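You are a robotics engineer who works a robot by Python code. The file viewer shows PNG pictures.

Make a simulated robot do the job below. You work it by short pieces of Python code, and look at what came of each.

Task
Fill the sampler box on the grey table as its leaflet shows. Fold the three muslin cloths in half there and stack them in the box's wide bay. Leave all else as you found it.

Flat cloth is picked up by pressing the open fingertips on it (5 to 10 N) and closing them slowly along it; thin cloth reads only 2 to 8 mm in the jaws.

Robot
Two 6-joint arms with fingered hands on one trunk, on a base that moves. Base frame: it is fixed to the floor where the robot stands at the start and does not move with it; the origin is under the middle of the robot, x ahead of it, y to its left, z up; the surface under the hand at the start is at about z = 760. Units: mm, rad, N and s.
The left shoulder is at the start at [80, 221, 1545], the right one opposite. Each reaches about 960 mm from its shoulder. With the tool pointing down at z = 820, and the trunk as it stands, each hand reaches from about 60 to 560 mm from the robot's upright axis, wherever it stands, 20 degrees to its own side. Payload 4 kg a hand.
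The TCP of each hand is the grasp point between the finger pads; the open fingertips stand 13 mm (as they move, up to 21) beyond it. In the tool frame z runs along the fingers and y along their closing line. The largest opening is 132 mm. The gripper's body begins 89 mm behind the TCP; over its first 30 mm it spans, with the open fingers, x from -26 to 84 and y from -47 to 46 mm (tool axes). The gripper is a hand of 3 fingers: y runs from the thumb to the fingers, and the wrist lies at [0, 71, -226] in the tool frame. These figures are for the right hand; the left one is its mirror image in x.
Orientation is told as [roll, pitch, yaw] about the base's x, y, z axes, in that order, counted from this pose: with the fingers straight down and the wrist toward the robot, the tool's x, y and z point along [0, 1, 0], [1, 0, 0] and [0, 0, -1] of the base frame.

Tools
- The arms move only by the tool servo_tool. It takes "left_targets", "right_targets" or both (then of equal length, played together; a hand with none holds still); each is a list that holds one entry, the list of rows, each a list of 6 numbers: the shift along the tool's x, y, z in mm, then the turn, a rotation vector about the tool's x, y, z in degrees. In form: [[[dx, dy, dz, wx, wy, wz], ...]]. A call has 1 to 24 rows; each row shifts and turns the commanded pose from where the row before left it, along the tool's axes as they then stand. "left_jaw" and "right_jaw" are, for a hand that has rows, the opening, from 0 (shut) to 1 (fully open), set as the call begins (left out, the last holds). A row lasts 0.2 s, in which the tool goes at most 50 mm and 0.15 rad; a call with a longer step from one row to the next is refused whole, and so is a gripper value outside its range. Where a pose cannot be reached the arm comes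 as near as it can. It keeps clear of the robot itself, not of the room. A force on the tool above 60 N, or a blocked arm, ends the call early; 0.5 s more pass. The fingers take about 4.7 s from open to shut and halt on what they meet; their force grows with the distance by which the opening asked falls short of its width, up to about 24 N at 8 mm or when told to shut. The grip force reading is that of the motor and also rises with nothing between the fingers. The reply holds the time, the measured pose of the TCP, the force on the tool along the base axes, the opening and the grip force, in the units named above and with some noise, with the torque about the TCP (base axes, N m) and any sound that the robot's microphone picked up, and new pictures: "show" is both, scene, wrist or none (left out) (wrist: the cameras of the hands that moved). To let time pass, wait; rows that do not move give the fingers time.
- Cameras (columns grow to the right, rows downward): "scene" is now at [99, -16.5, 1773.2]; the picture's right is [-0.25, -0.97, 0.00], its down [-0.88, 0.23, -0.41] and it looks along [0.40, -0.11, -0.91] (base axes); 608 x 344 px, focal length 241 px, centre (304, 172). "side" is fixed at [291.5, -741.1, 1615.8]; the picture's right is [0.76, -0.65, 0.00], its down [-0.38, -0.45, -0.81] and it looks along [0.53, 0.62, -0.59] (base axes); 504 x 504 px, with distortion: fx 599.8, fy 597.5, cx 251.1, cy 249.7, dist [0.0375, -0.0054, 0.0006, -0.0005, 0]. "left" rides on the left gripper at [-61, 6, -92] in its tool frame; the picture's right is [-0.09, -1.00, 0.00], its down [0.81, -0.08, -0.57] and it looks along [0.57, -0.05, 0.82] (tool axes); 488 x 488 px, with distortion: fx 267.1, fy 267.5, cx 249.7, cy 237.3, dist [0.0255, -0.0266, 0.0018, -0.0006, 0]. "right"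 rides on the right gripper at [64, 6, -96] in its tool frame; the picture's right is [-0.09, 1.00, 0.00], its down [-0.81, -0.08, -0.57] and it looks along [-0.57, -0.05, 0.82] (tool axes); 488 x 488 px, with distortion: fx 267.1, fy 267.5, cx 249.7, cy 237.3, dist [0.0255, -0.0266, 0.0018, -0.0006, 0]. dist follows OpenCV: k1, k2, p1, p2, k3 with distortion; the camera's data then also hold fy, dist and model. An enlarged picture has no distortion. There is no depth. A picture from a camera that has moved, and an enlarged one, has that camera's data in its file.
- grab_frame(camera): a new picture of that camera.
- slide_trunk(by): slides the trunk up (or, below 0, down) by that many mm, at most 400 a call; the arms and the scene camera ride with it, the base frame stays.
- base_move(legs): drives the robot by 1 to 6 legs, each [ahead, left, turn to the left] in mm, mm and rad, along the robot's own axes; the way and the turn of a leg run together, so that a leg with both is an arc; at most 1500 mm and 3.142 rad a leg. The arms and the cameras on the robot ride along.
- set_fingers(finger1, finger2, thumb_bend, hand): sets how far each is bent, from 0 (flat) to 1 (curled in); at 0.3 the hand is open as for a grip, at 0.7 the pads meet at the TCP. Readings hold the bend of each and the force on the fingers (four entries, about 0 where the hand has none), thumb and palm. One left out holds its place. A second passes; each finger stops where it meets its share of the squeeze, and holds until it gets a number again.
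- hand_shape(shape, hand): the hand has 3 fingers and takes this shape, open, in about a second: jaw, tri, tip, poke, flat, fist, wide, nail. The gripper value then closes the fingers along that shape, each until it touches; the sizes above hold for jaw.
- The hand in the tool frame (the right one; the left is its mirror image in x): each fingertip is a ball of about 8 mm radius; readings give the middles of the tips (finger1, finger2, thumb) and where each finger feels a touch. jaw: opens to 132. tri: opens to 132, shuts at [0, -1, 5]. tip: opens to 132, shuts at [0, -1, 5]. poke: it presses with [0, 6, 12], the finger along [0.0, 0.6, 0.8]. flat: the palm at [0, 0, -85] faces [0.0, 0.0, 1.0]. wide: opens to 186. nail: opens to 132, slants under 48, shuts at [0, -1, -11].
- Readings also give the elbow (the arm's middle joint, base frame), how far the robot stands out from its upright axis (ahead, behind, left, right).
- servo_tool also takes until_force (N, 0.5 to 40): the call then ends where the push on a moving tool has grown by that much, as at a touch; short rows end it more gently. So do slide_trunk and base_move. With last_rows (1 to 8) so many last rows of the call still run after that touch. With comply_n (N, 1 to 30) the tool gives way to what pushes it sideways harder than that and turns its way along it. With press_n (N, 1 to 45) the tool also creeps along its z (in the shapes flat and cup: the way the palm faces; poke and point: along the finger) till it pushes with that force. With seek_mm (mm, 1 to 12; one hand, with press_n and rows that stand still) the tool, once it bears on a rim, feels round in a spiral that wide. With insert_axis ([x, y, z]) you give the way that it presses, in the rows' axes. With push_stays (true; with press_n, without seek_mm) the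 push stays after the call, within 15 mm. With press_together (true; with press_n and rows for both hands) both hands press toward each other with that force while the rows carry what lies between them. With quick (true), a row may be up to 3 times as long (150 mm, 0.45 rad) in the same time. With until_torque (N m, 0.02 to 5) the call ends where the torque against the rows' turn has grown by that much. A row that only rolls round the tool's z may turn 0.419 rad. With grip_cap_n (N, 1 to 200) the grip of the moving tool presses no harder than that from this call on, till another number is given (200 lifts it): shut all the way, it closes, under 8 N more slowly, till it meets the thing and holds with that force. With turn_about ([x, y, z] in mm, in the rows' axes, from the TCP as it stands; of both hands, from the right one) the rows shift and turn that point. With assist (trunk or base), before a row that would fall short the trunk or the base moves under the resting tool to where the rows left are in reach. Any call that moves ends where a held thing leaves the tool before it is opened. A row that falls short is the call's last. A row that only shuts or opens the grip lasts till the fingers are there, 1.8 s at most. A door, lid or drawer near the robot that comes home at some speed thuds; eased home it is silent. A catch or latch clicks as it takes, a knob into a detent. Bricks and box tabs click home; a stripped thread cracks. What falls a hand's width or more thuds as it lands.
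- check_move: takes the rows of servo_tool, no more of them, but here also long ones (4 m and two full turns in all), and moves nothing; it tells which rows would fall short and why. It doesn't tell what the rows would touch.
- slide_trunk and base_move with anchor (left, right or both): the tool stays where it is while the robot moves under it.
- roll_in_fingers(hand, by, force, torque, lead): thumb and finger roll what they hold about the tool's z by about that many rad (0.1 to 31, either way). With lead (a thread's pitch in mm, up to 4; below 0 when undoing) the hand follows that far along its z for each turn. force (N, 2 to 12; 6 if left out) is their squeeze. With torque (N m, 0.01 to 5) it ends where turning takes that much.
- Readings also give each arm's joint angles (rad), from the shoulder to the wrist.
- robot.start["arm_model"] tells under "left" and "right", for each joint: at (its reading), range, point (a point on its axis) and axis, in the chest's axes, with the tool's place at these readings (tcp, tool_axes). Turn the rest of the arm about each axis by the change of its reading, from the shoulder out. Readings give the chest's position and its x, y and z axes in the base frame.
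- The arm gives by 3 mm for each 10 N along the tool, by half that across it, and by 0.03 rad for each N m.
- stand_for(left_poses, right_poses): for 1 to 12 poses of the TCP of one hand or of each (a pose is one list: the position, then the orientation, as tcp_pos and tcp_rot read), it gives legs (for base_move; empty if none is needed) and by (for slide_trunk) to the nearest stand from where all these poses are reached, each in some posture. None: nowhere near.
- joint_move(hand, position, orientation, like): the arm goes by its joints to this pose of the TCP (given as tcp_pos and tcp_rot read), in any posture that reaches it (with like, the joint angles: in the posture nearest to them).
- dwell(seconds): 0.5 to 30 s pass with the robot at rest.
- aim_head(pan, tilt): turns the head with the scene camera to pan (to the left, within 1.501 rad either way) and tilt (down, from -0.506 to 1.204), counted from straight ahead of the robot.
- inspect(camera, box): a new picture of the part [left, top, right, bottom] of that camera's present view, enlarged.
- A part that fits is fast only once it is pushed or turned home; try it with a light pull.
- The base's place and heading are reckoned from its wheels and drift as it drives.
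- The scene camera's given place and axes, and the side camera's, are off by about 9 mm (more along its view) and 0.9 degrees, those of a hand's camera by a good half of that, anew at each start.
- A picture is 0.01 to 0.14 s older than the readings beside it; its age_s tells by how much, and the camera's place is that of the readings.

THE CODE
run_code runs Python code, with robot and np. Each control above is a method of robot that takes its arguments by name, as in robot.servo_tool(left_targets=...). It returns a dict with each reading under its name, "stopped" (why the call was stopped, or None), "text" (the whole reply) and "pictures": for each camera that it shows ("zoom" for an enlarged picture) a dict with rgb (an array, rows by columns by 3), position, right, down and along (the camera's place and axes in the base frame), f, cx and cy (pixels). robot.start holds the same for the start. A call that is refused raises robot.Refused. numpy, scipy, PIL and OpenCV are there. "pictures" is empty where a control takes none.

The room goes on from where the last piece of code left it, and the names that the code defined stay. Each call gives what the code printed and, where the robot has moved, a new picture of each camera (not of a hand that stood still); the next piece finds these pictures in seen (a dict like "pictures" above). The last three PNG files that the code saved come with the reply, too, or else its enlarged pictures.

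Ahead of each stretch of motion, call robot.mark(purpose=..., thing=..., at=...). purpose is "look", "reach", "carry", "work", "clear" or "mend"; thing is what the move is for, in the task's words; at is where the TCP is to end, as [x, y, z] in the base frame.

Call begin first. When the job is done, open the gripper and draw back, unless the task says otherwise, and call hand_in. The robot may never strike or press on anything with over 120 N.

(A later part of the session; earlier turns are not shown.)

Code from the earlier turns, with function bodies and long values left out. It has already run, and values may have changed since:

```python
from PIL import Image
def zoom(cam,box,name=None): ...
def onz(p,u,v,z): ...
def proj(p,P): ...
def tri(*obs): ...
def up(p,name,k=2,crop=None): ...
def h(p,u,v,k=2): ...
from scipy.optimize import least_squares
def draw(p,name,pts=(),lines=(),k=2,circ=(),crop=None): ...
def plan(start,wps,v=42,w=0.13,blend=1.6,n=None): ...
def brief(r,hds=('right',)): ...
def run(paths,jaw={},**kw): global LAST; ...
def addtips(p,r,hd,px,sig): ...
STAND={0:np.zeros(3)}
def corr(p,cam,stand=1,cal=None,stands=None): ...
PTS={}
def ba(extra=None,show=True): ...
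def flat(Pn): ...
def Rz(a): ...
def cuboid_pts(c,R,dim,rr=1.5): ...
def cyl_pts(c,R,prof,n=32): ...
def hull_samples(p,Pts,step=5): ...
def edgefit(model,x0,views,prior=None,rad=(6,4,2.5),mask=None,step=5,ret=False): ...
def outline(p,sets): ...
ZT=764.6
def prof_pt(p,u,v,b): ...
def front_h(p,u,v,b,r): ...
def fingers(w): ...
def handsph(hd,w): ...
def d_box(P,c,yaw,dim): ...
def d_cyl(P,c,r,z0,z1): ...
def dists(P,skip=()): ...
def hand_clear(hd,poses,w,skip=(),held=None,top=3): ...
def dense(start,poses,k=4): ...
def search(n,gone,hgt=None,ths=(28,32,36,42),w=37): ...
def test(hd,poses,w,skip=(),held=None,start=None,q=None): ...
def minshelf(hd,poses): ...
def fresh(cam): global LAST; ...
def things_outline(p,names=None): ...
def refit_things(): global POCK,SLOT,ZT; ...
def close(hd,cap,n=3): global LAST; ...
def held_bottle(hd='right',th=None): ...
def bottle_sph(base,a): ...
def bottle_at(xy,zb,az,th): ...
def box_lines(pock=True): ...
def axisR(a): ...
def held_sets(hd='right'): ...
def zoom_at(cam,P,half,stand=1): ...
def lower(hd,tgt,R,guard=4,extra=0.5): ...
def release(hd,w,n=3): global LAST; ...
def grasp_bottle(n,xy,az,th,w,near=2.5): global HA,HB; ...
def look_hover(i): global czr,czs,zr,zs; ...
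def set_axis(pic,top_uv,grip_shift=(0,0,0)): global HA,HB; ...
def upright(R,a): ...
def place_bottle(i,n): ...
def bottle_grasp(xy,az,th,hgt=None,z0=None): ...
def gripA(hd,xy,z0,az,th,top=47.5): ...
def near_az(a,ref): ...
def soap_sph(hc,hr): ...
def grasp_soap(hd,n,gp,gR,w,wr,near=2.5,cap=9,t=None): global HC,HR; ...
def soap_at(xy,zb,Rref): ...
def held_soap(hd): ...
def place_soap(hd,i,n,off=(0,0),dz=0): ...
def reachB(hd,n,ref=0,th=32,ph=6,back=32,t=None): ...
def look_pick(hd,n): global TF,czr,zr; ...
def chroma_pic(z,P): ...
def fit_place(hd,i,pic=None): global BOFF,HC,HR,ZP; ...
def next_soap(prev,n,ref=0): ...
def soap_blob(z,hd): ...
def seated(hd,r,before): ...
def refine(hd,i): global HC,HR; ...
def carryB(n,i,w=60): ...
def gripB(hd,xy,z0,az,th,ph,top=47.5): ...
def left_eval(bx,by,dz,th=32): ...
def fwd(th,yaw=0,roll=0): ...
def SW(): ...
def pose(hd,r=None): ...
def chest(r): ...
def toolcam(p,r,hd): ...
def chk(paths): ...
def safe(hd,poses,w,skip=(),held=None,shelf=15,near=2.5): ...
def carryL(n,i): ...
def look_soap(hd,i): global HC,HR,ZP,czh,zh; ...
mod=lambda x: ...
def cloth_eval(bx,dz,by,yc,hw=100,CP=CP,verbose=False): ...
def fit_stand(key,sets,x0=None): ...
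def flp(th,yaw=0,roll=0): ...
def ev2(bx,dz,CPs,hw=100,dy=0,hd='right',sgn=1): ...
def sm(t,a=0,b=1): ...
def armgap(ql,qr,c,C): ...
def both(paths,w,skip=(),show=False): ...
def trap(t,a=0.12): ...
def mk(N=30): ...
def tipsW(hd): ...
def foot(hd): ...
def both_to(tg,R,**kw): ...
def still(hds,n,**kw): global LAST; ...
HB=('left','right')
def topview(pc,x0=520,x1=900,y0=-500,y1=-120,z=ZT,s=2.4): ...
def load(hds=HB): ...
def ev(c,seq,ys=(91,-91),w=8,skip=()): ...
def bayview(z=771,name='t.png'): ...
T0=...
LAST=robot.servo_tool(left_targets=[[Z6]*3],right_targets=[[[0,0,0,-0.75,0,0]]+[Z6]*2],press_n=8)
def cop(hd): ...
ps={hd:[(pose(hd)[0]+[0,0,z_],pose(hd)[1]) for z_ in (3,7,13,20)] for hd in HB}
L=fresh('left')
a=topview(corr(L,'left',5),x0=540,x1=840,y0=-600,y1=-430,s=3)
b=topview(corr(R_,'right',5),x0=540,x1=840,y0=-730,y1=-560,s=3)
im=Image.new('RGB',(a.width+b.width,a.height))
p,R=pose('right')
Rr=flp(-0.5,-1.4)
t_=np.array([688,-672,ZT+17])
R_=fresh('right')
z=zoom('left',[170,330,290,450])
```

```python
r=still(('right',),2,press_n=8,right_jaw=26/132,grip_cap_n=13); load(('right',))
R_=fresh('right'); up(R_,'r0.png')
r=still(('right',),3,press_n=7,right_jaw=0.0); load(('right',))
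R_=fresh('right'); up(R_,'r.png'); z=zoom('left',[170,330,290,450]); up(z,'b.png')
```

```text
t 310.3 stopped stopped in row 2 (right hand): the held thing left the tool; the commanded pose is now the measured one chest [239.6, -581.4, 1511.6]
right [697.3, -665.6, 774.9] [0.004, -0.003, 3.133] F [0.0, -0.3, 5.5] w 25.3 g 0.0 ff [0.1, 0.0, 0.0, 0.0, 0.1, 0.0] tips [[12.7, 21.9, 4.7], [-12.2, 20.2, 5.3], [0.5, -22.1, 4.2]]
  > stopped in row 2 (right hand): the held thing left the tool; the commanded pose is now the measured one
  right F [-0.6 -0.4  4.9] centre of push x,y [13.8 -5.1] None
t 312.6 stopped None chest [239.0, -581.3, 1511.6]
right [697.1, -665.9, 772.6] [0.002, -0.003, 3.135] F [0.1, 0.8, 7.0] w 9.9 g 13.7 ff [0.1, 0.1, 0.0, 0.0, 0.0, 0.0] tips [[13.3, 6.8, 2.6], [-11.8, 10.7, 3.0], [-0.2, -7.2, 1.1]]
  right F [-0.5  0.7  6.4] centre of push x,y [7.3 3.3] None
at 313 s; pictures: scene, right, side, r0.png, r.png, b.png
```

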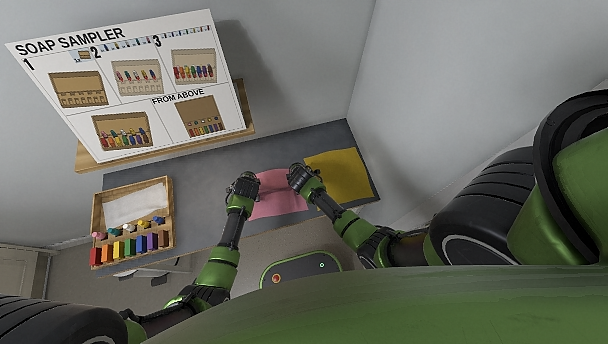

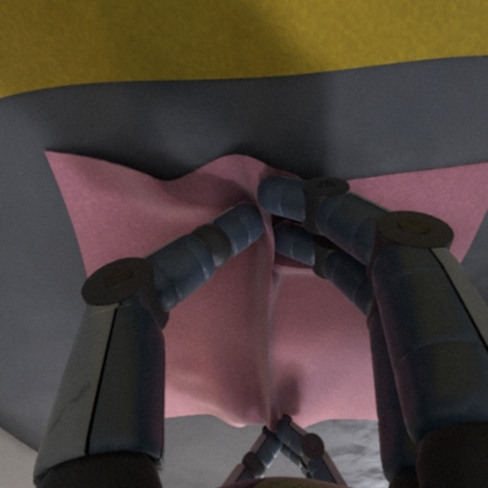

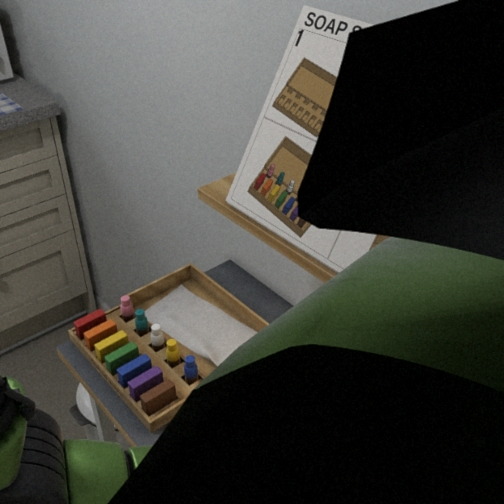

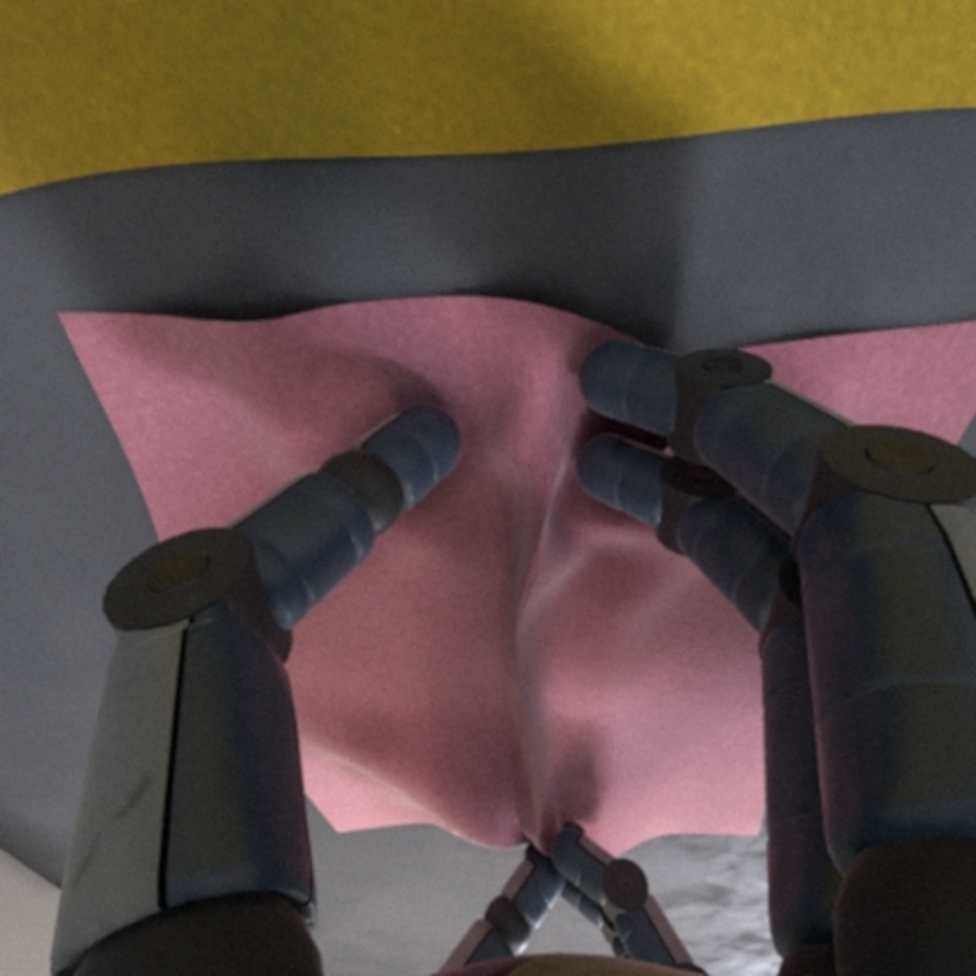

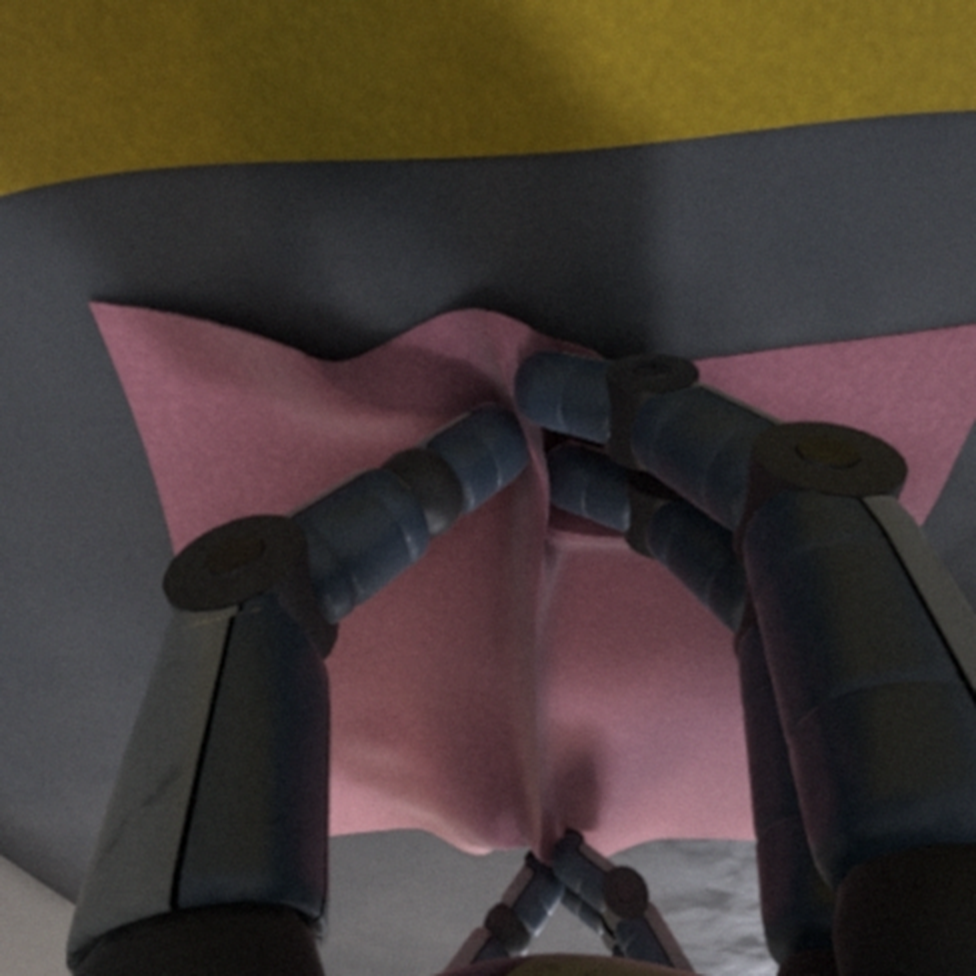

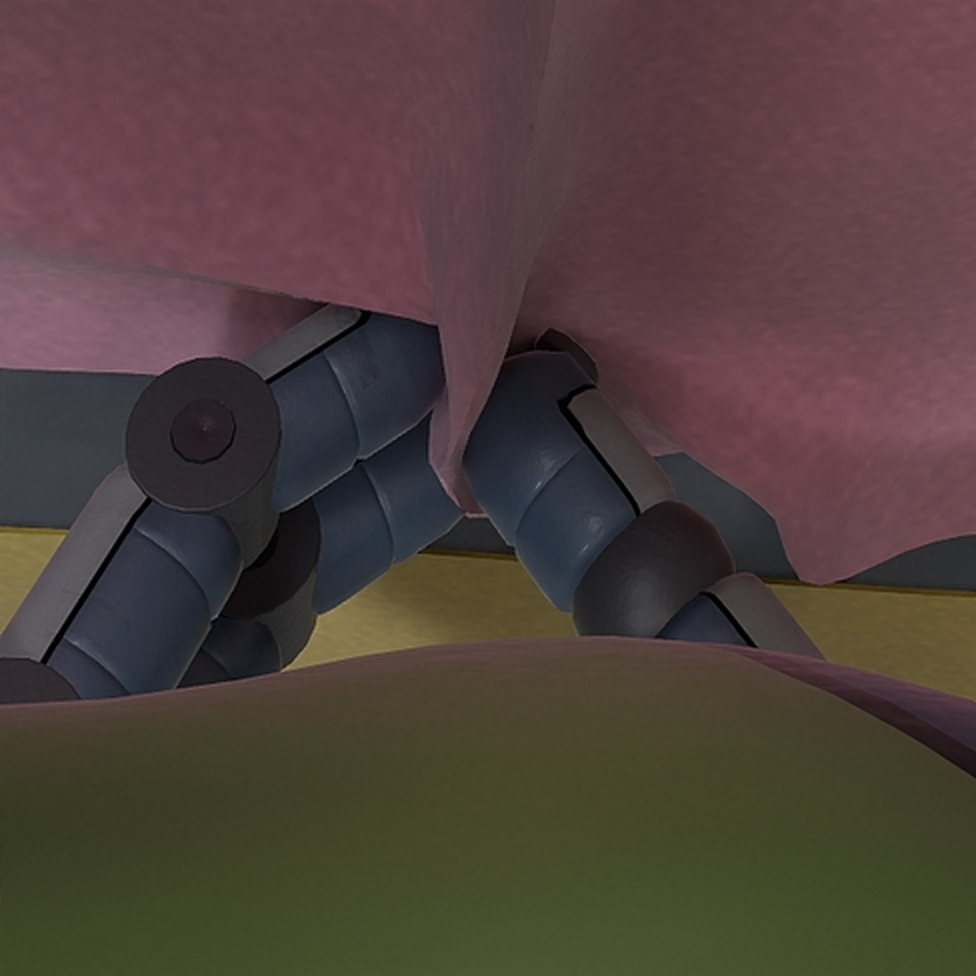

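```python
robot.mark(purpose='work',thing='pink muslin cloth',at=[692,-578,ZT+140])
pl,pr=pose('left')[0],pose('right')[0]
zs_=[(0,3),(0,8),(2,16),(7,24)]
ps={'left':[(pl+[0,0,a],pose('left')[1]) for a,b in zs_],'right':[(pr+[0,0,b],pose('right')[1]) for a,b in zs_]}
for hd,p in (('left',pl),('right',pr)):
    ps[hd]+=plan(ps[hd][-1],[(np.array([692,p[1],ZT+140]),flp(0,0),14)],blend=1.2,n=8)
if both(ps,8,skip=('table',)): run(ps)
L=fresh('left'); R_=fresh('right'); up(L,'l.png'); up(R_,'r.png')
zz,zc=zoom_at('scene',[690,-580,ZT+60],40,5); up(zz,'a.png')
```

```text
rows 12 ikerr 0.0 margin 0.31 dq 0.06 armgap 70 {'shelf': 59, 'leaf': 77, 'wall': 239, 'wallR': 119}
   left step 15.1 0.2 [('wall', 221.9), ('box R', 266.7), ('box low', 271.3)]
   right step 15.2 0.2 [('wall', 222.9), ('box R', 485.4), ('box low', 486.9)]
   check_move True
t 315.5 stopped None chest [240.2, -581.5, 1511.5]
left [699.1, -479.4, 901.3] [-0.002, -0.003, -3.128] F [-0.2, -1.1, -0.1] w 5.1 g 13.0 ff [0.1, 0.0, 0.1, 0.0, 0.0, 0.1] tips [[-11.9, 6.3, 2.9], [10.6, 6.7, 3.7], [-0.1, -4.8, 0.9]]
right [700.7, -665.6, 899.0] [0.002, -0.007, -3.133] F [0.3, 1.0, -0.4] w 6.7 g 13.1 ff [0.1, 0.0, 0.0, 0.0, 0.0, 0.0] tips [[10.9, 5.7, 4.5], [-13.1, 10.9, 3.5], [-0.2, -6.8, 2.2]]
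  err left [ 0.7 -0.2  0.1] [0.1 0.2 0. ]
  err right [-0.1  0.3 -2.2] [-0.1  0.4 -0.3]
at 316 s; pictures: scene, right, left, side, l.png, r.png, a.png
```

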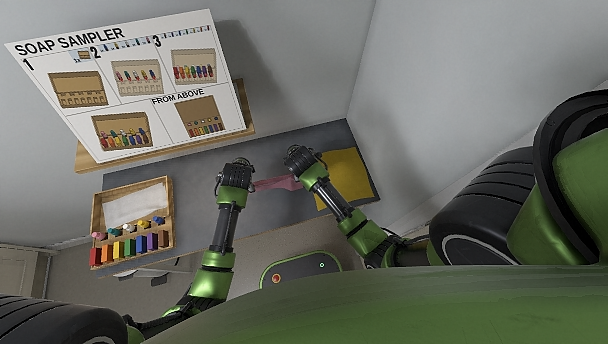

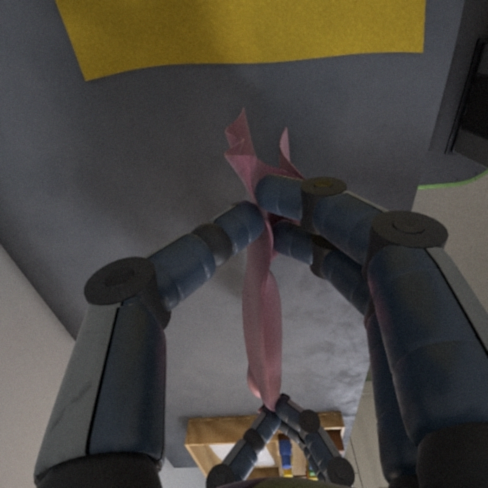

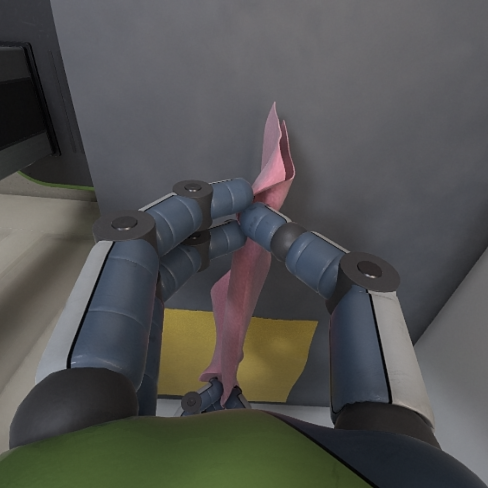

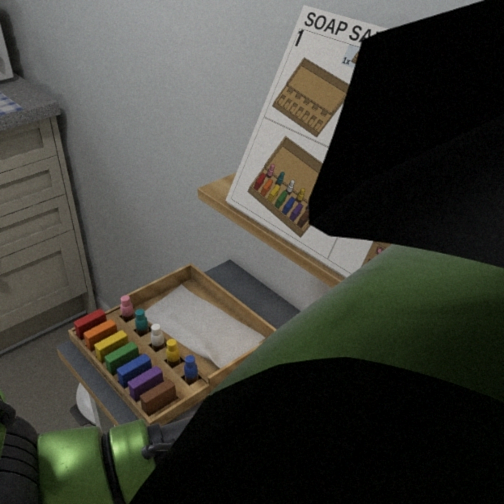

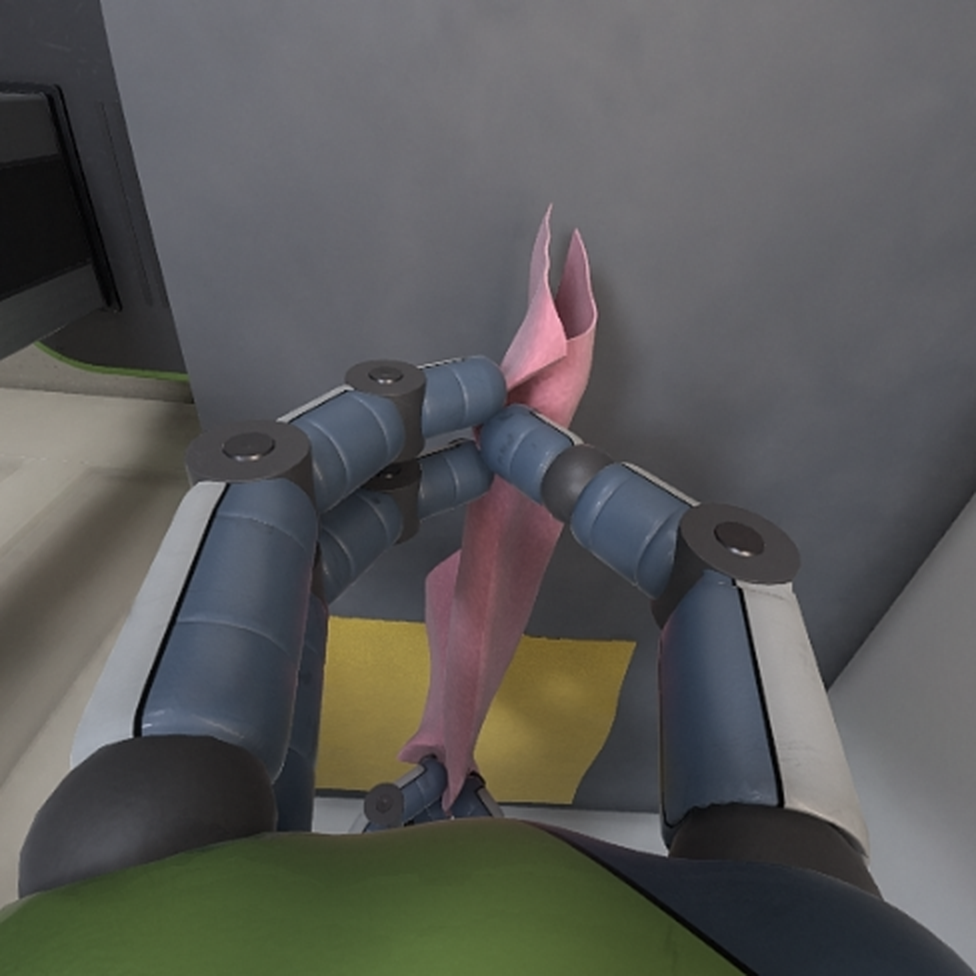

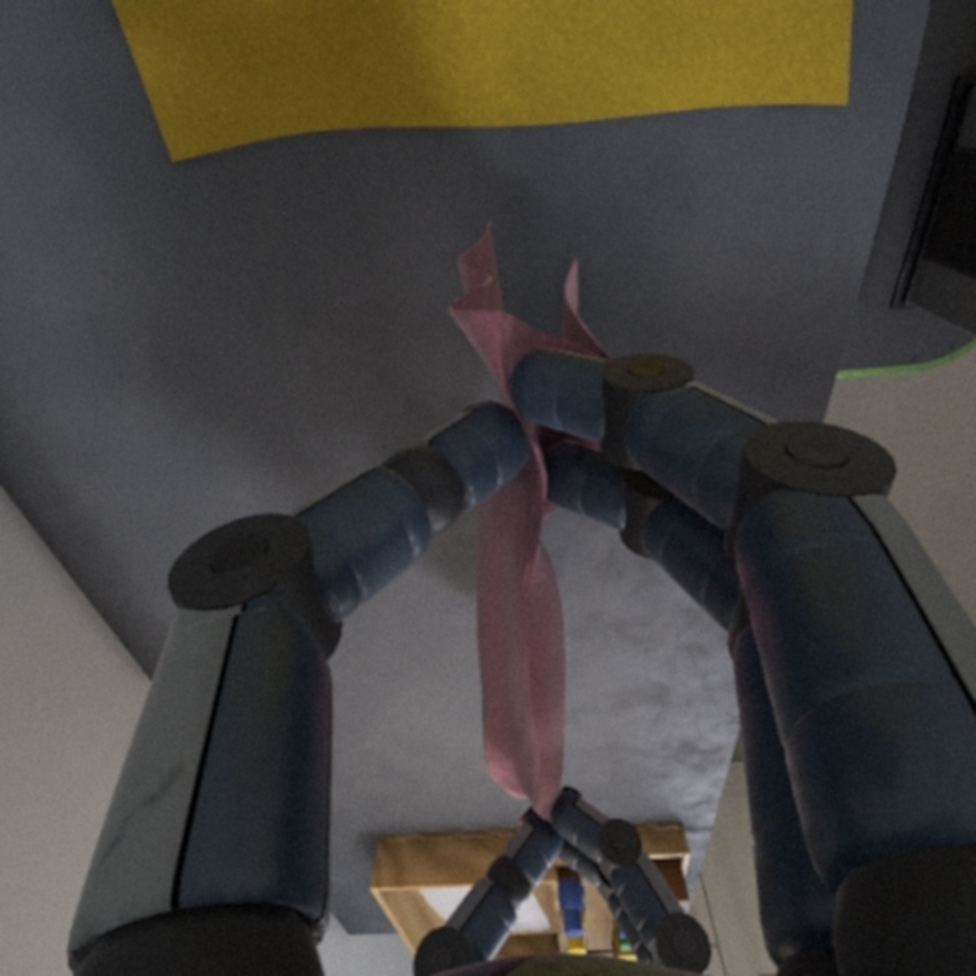

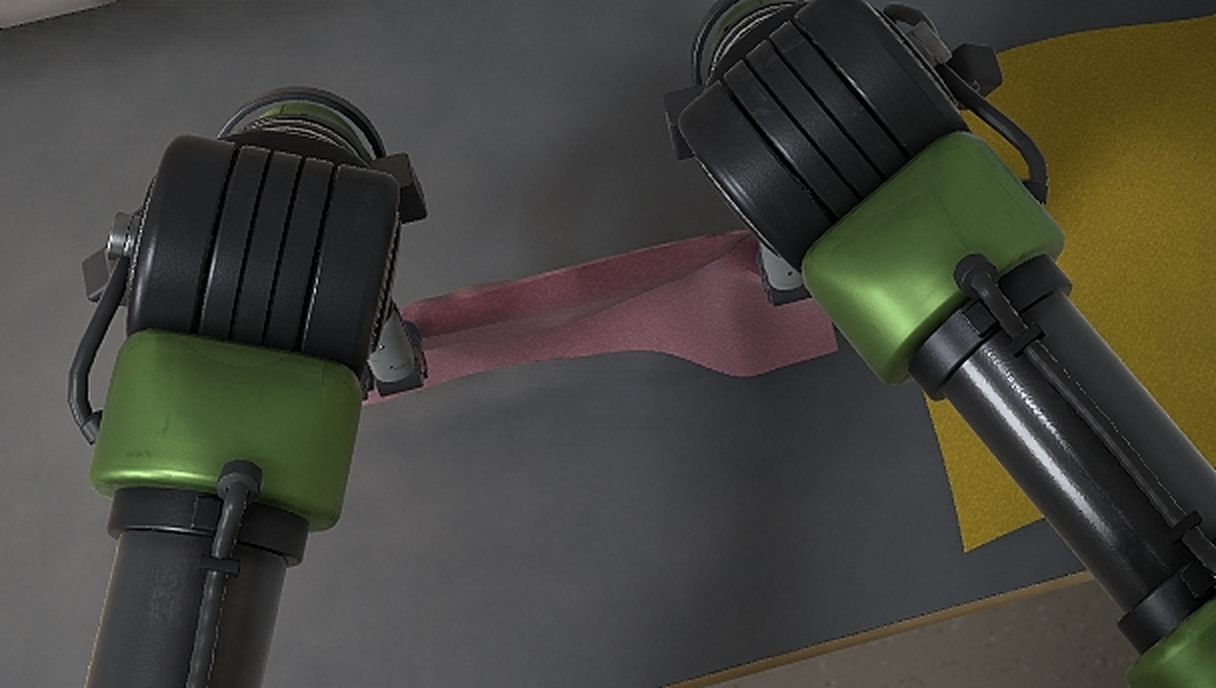

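```python
Lc=corr(L,'left',5); Rc=corr(R_,'right',5)
print('NR',tri(h(Rc,576,258),h(zc,836,350)))
print('flute',tri(h(Lc,427,572),h(zc,745,376)))
for nm,pc,uv in (('NL',Lc,(552,202)),('FL',Lc,(577,228)),('FR',Rc,(491,222))):
    print(nm,[np.round(onz(*h(pc,*uv),z_)).tolist() for z_ in (765,775,785,795)])
for uv in ((364,405),(450,378),(600,352)): print([np.round(onz(*h(zc,*uv),z_)).tolist() for z_ in (765,780,795)])
z2=zoom('left',[220,80,340,220]); up(z2,'b.png')
z3=zoom('right',[200,100,330,230]); up(z3,'c.png')
```

```text
NR (array([ 669.1, -684.4,  795.8]), [0.3, 0.3])
flute (array([ 666.1, -638. ,  798.7]), [0.9, 0.9])
NL [[710.0, -452.0, 765.0], [709.0, -451.0, 775.0], [708.0, -449.0, 785.0], [707.0, -448.0, 795.0]]
FL [[722.0, -461.0, 765.0], [720.0, -459.0, 775.0], [719.0, -458.0, 785.0], [717.0, -456.0, 795.0]]
FR [[699.0, -694.0, 765.0], [699.0, -696.0, 775.0], [698.0, -698.0, 785.0], [698.0, -699.0, 795.0]]
[[715.0, -455.0, 765.0], [708.0, -457.0, 780.0], [702.0, -459.0, 795.0]]
[[717.0, -498.0, 765.0], [711.0, -500.0, 780.0], [705.0, -501.0, 795.0]]
[[711.0, -573.0, 765.0], [705.0, -574.0, 780.0], [699.0, -574.0, 795.0]]
at 317 s; pictures: b.png, c.png
```

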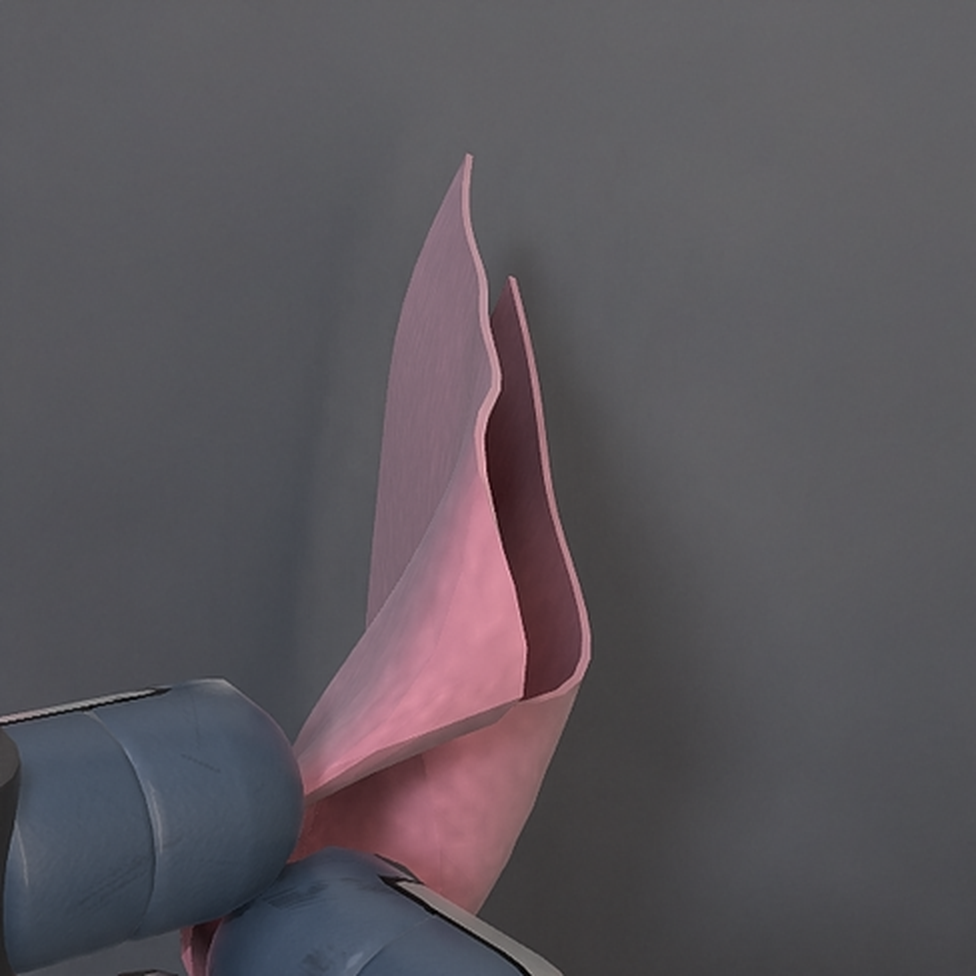

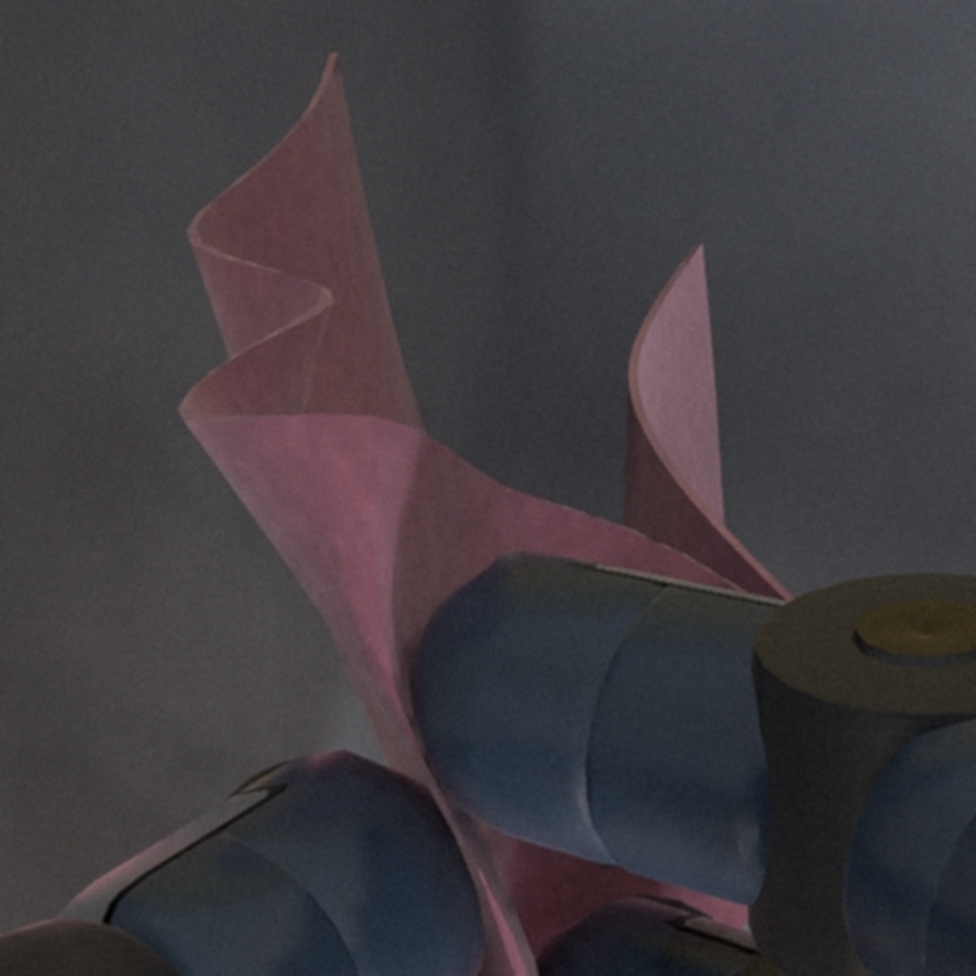

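```python
robot.mark(purpose='carry',thing='pink muslin cloth',at=[745,0,805])
ps={}
for hd in HB:
    p=pose(hd)[0]; dz=p[2]-900
    ps[hd]=plan(pose(hd),[(np.array([722,p[1],935+dz]),flp(17,0)),(np.array([770,p[1],950+dz]),flp(36,0))],v=20,w=0.09,blend=2,n=9)
if both(ps,8):
    run(ps)
    if not LAST['stopped']:
        LAST=robot.base_move(legs=[[0,574,0]]); brief(LAST,HB); print(LAST['robot x, y, heading'])
STAND[6]=STAND[5].copy(); STD=6
L=fresh('left'); R_=fresh('right'); BP=['FLt','FRt','NLt','NRt','HLo','HRo','tFL','tNL','shLb']
draw(corr(L,'left',6),'l.png',pts=[PTS[n] for n in BP]); draw(corr(R_,'right',6),'r.png',pts=[PTS[n] for n in BP])
z=zoom('side',[150,250,290,390]); up(z,'a.png'); zs=corr(z,'side',6)
for nm,pc in (('l',corr(L,'left',6)),('r',corr(R_,'right',6))): print(nm,{n:np.round((proj(pc,PTS[n])[0]+.5)*2-.5).tolist() for n in ('FLt','FRt','HLo','HRo','tFL')})
```

```text
rows 9 ikerr 0.0 margin 0.32 dq 0.16 armgap 69 {'shelf': 42, 'leaf': 69, 'wall': 228, 'wallR': 103}
   left step 13.7 5.2 [('table', 127.2), ('wall', 182.9), ('box R', 320.0)]
   right step 13.8 5.2 [('table', 124.9), ('wall', 182.9), ('box R', 512.9)]
   check_move True
t 319.1 stopped None chest [239.9, -581.5, 1511.5]
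left [776.5, -478.8, 951.3] [0.002, 0.627, -3.126] F [-0.7, -0.9, -0.9] w 5.1 g 13.2 ff [0.0, 0.1, 0.0, 0.0, 0.1, 0.1] tips [[-11.9, 6.3, 2.9], [10.6, 6.7, 3.7], [-0.1, -4.8, 0.9]]
right [778.6, -664.6, 948.6] [-0.002, 0.628, -3.129] F [1.1, -0.1, 0.7] w 6.5 g 12.7 ff [0.0, 0.0, 0.1, 0.0, 0.0, 0.1] tips [[10.9, 5.7, 4.5], [-13.1, 10.9, 3.5], [-0.2, -6.8, 2.2]]
  err left [ 0.1 -0.4  0. ] [-0.1  0.1  0.1]
  err right [-0.2 -0.  -0.4] [0.1 0.  0. ]
t 322.2 stopped None chest [226.2, -23.0, 1511.5]
left [760.8, 85.7, 950.6] [0.005, 0.627, -3.108] F [-0.6, -1.2, -0.2] w 5.1 g 13.0 ff [0.0, 0.0, 0.1, 0.0, 0.0, 0.1] tips [[-11.9, 6.3, 2.9], [10.6, 6.7, 3.7], [-0.1, -4.8, 0.9]]
right [766.4, -100.5, 949.2] [0.002, 0.627, -3.114] F [1.5, 0.2, 1.2] w 6.5 g 13.5 ff [0.0, 0.0, 0.0, 0.1, 0.0, 0.1] tips [[10.9, 5.7, 4.5], [-13.1, 10.9, 3.5], [-0.2, -6.8, 2.2]]
[226.4, -26.1, 0.034]
l {'FLt': [524.0, 98.0], 'FRt': [473.0, 568.0], 'HLo': [43.0, 38.0], 'HRo': [225.0, 673.0], 'tFL': [621.0, 111.0]}
r {'FLt': [533.0, 602.0], 'FRt': [502.0, 160.0], 'HLo': [777.0, 724.0], 'HRo': [987.0, 156.0], 'tFL': [461.0, 522.0]}
at 323 s; pictures: scene, right, left, side, l.png, r.png, a.png
```

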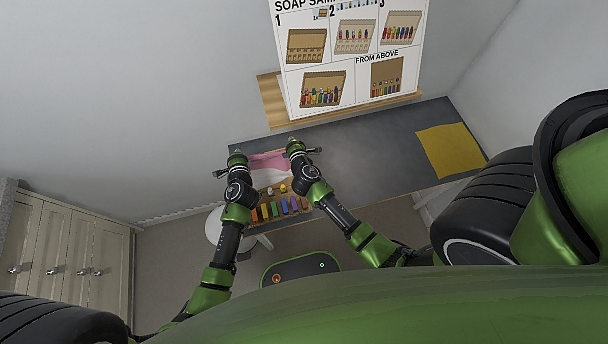

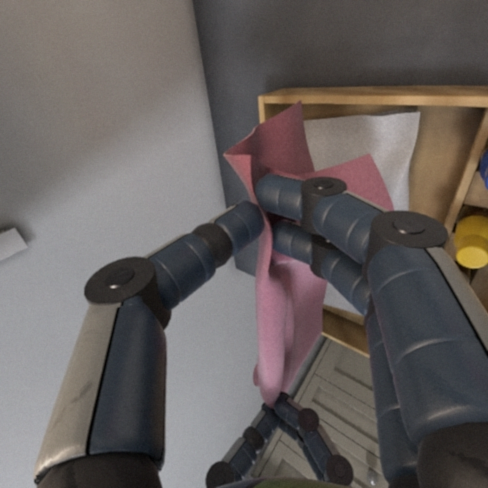

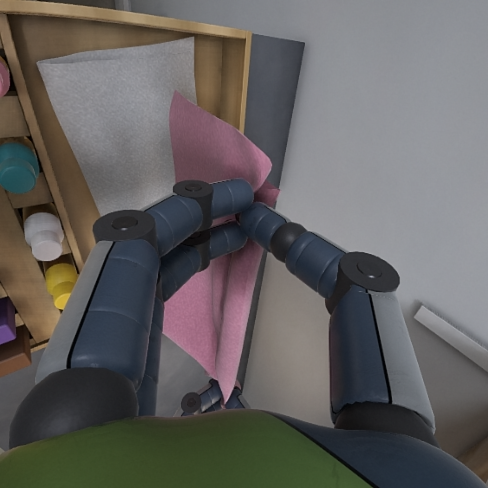

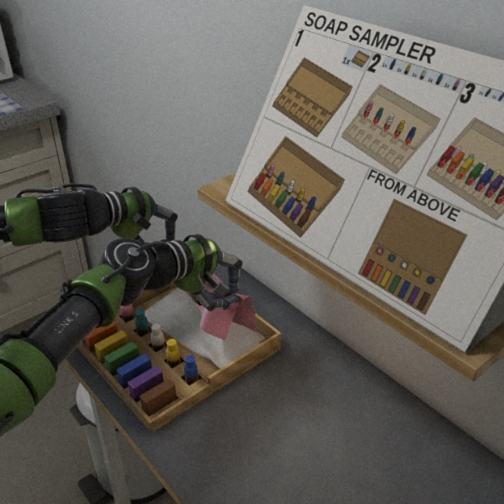

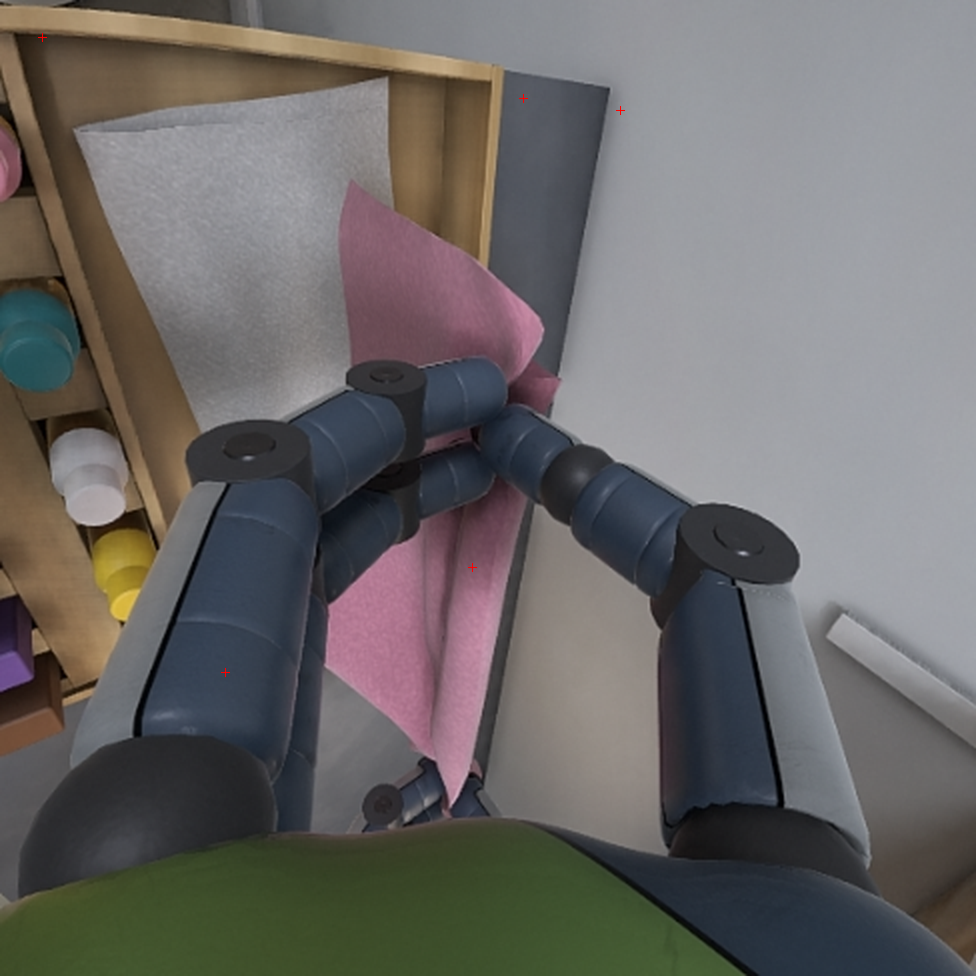

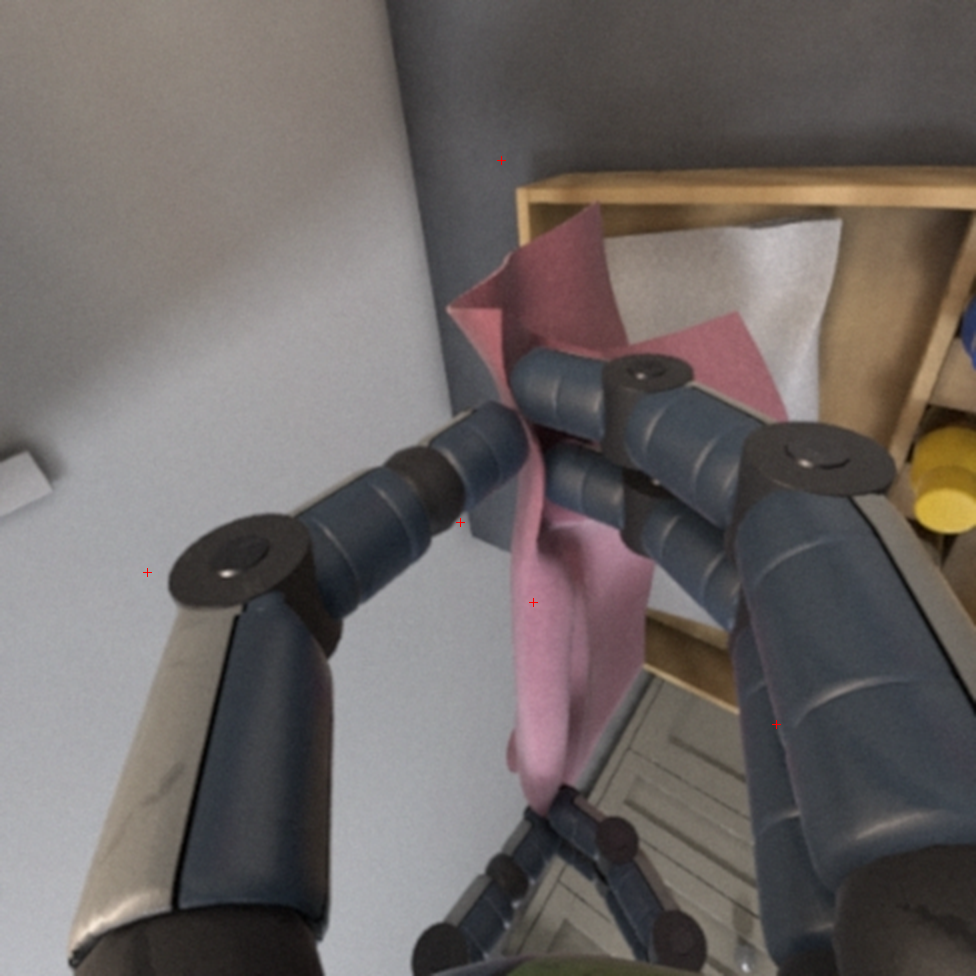

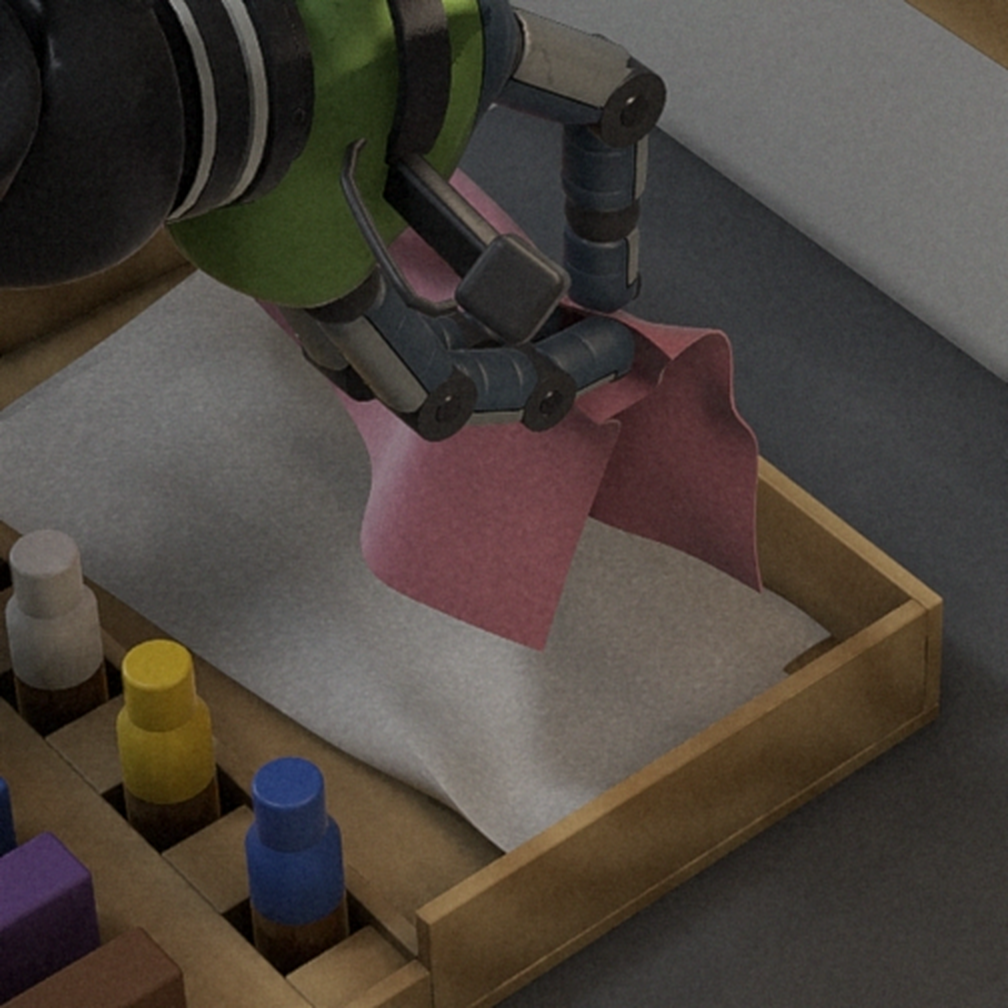

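```python
def fit_stand(key,sets,x0=None,prior=20):
    x0=STAND.get(key,np.zeros(3)).copy()
    def f(x):
        res=[]
        for pic,cam,ob in sets:
            p=corr(pic,cam,key,None,{key:x})
            for n,(u,v) in ob.items():
                res+=list((proj(p,PTS[n])[0]-[(u+.5)/2-.5,(v+.5)/2-.5])/0.7)
        return np.r_[res,(x-x0)/prior]
    s=least_squares(f,x0); s=least_squares(f,s.x,loss='soft_l1'); STAND[key]=s.x; print(key,s.x,np.round(f(s.x)[:-3]*0.7,1)); return s.x
fit_stand(6,[(L,'left',{'FLt':(503,66),'tFL':(610,88)}),(R_,'right',{'FRt':(516,188),'tFL':(472,534)})])
print(pose('left')[0],pose('right')[0],chest(LAST))
Lc=corr(L,'left',6); Rc=corr(R_,'right',6)
print('NR',tri(h(Rc,738,311),h(zs,543,650))); print('FR',tri(h(Rc,598,203),h(zs,762,592)))
print('NL',[np.round(onz(*h(Lc,351,180),z_)).tolist() for z_ in (820,830,840)])
zz,zc=zoom_at('scene',[740,0,800],50,6); draw(zc,'s.png',pts=[PTS[n] for n in BP])
draw(Lc,'l.png',pts=[PTS[n] for n in BP],lines=box_lines()); draw(Rc,'r.png',pts=[PTS[n] for n in BP],lines=box_lines())
```

```text
6 [ 10.    6.7 -28.5] [ 0.5  0.2  0.6 -1.6  0.6 -1.2  0.2  1.2]
[772.9  70.6 950.6] [ 773.2 -115.6  949.2] (array([ 235.5,  -22.8, 1511.5]), array([[ 1.,  0.,  0.],
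       [-0.,  1.,  0.],
       [-0., -0.,  1.]]))
NR (array([ 763.9, -110.2,  830.1]), [1.3, 1.3])
FR (array([ 808. , -146.9,  849.8]), [0.0, 0.0])
NL [[794.0, 105.0, 820.0], [790.0, 107.0, 830.0], [786.0, 108.0, 840.0]]
at 323 s; pictures: s.png, l.png, r.png
```

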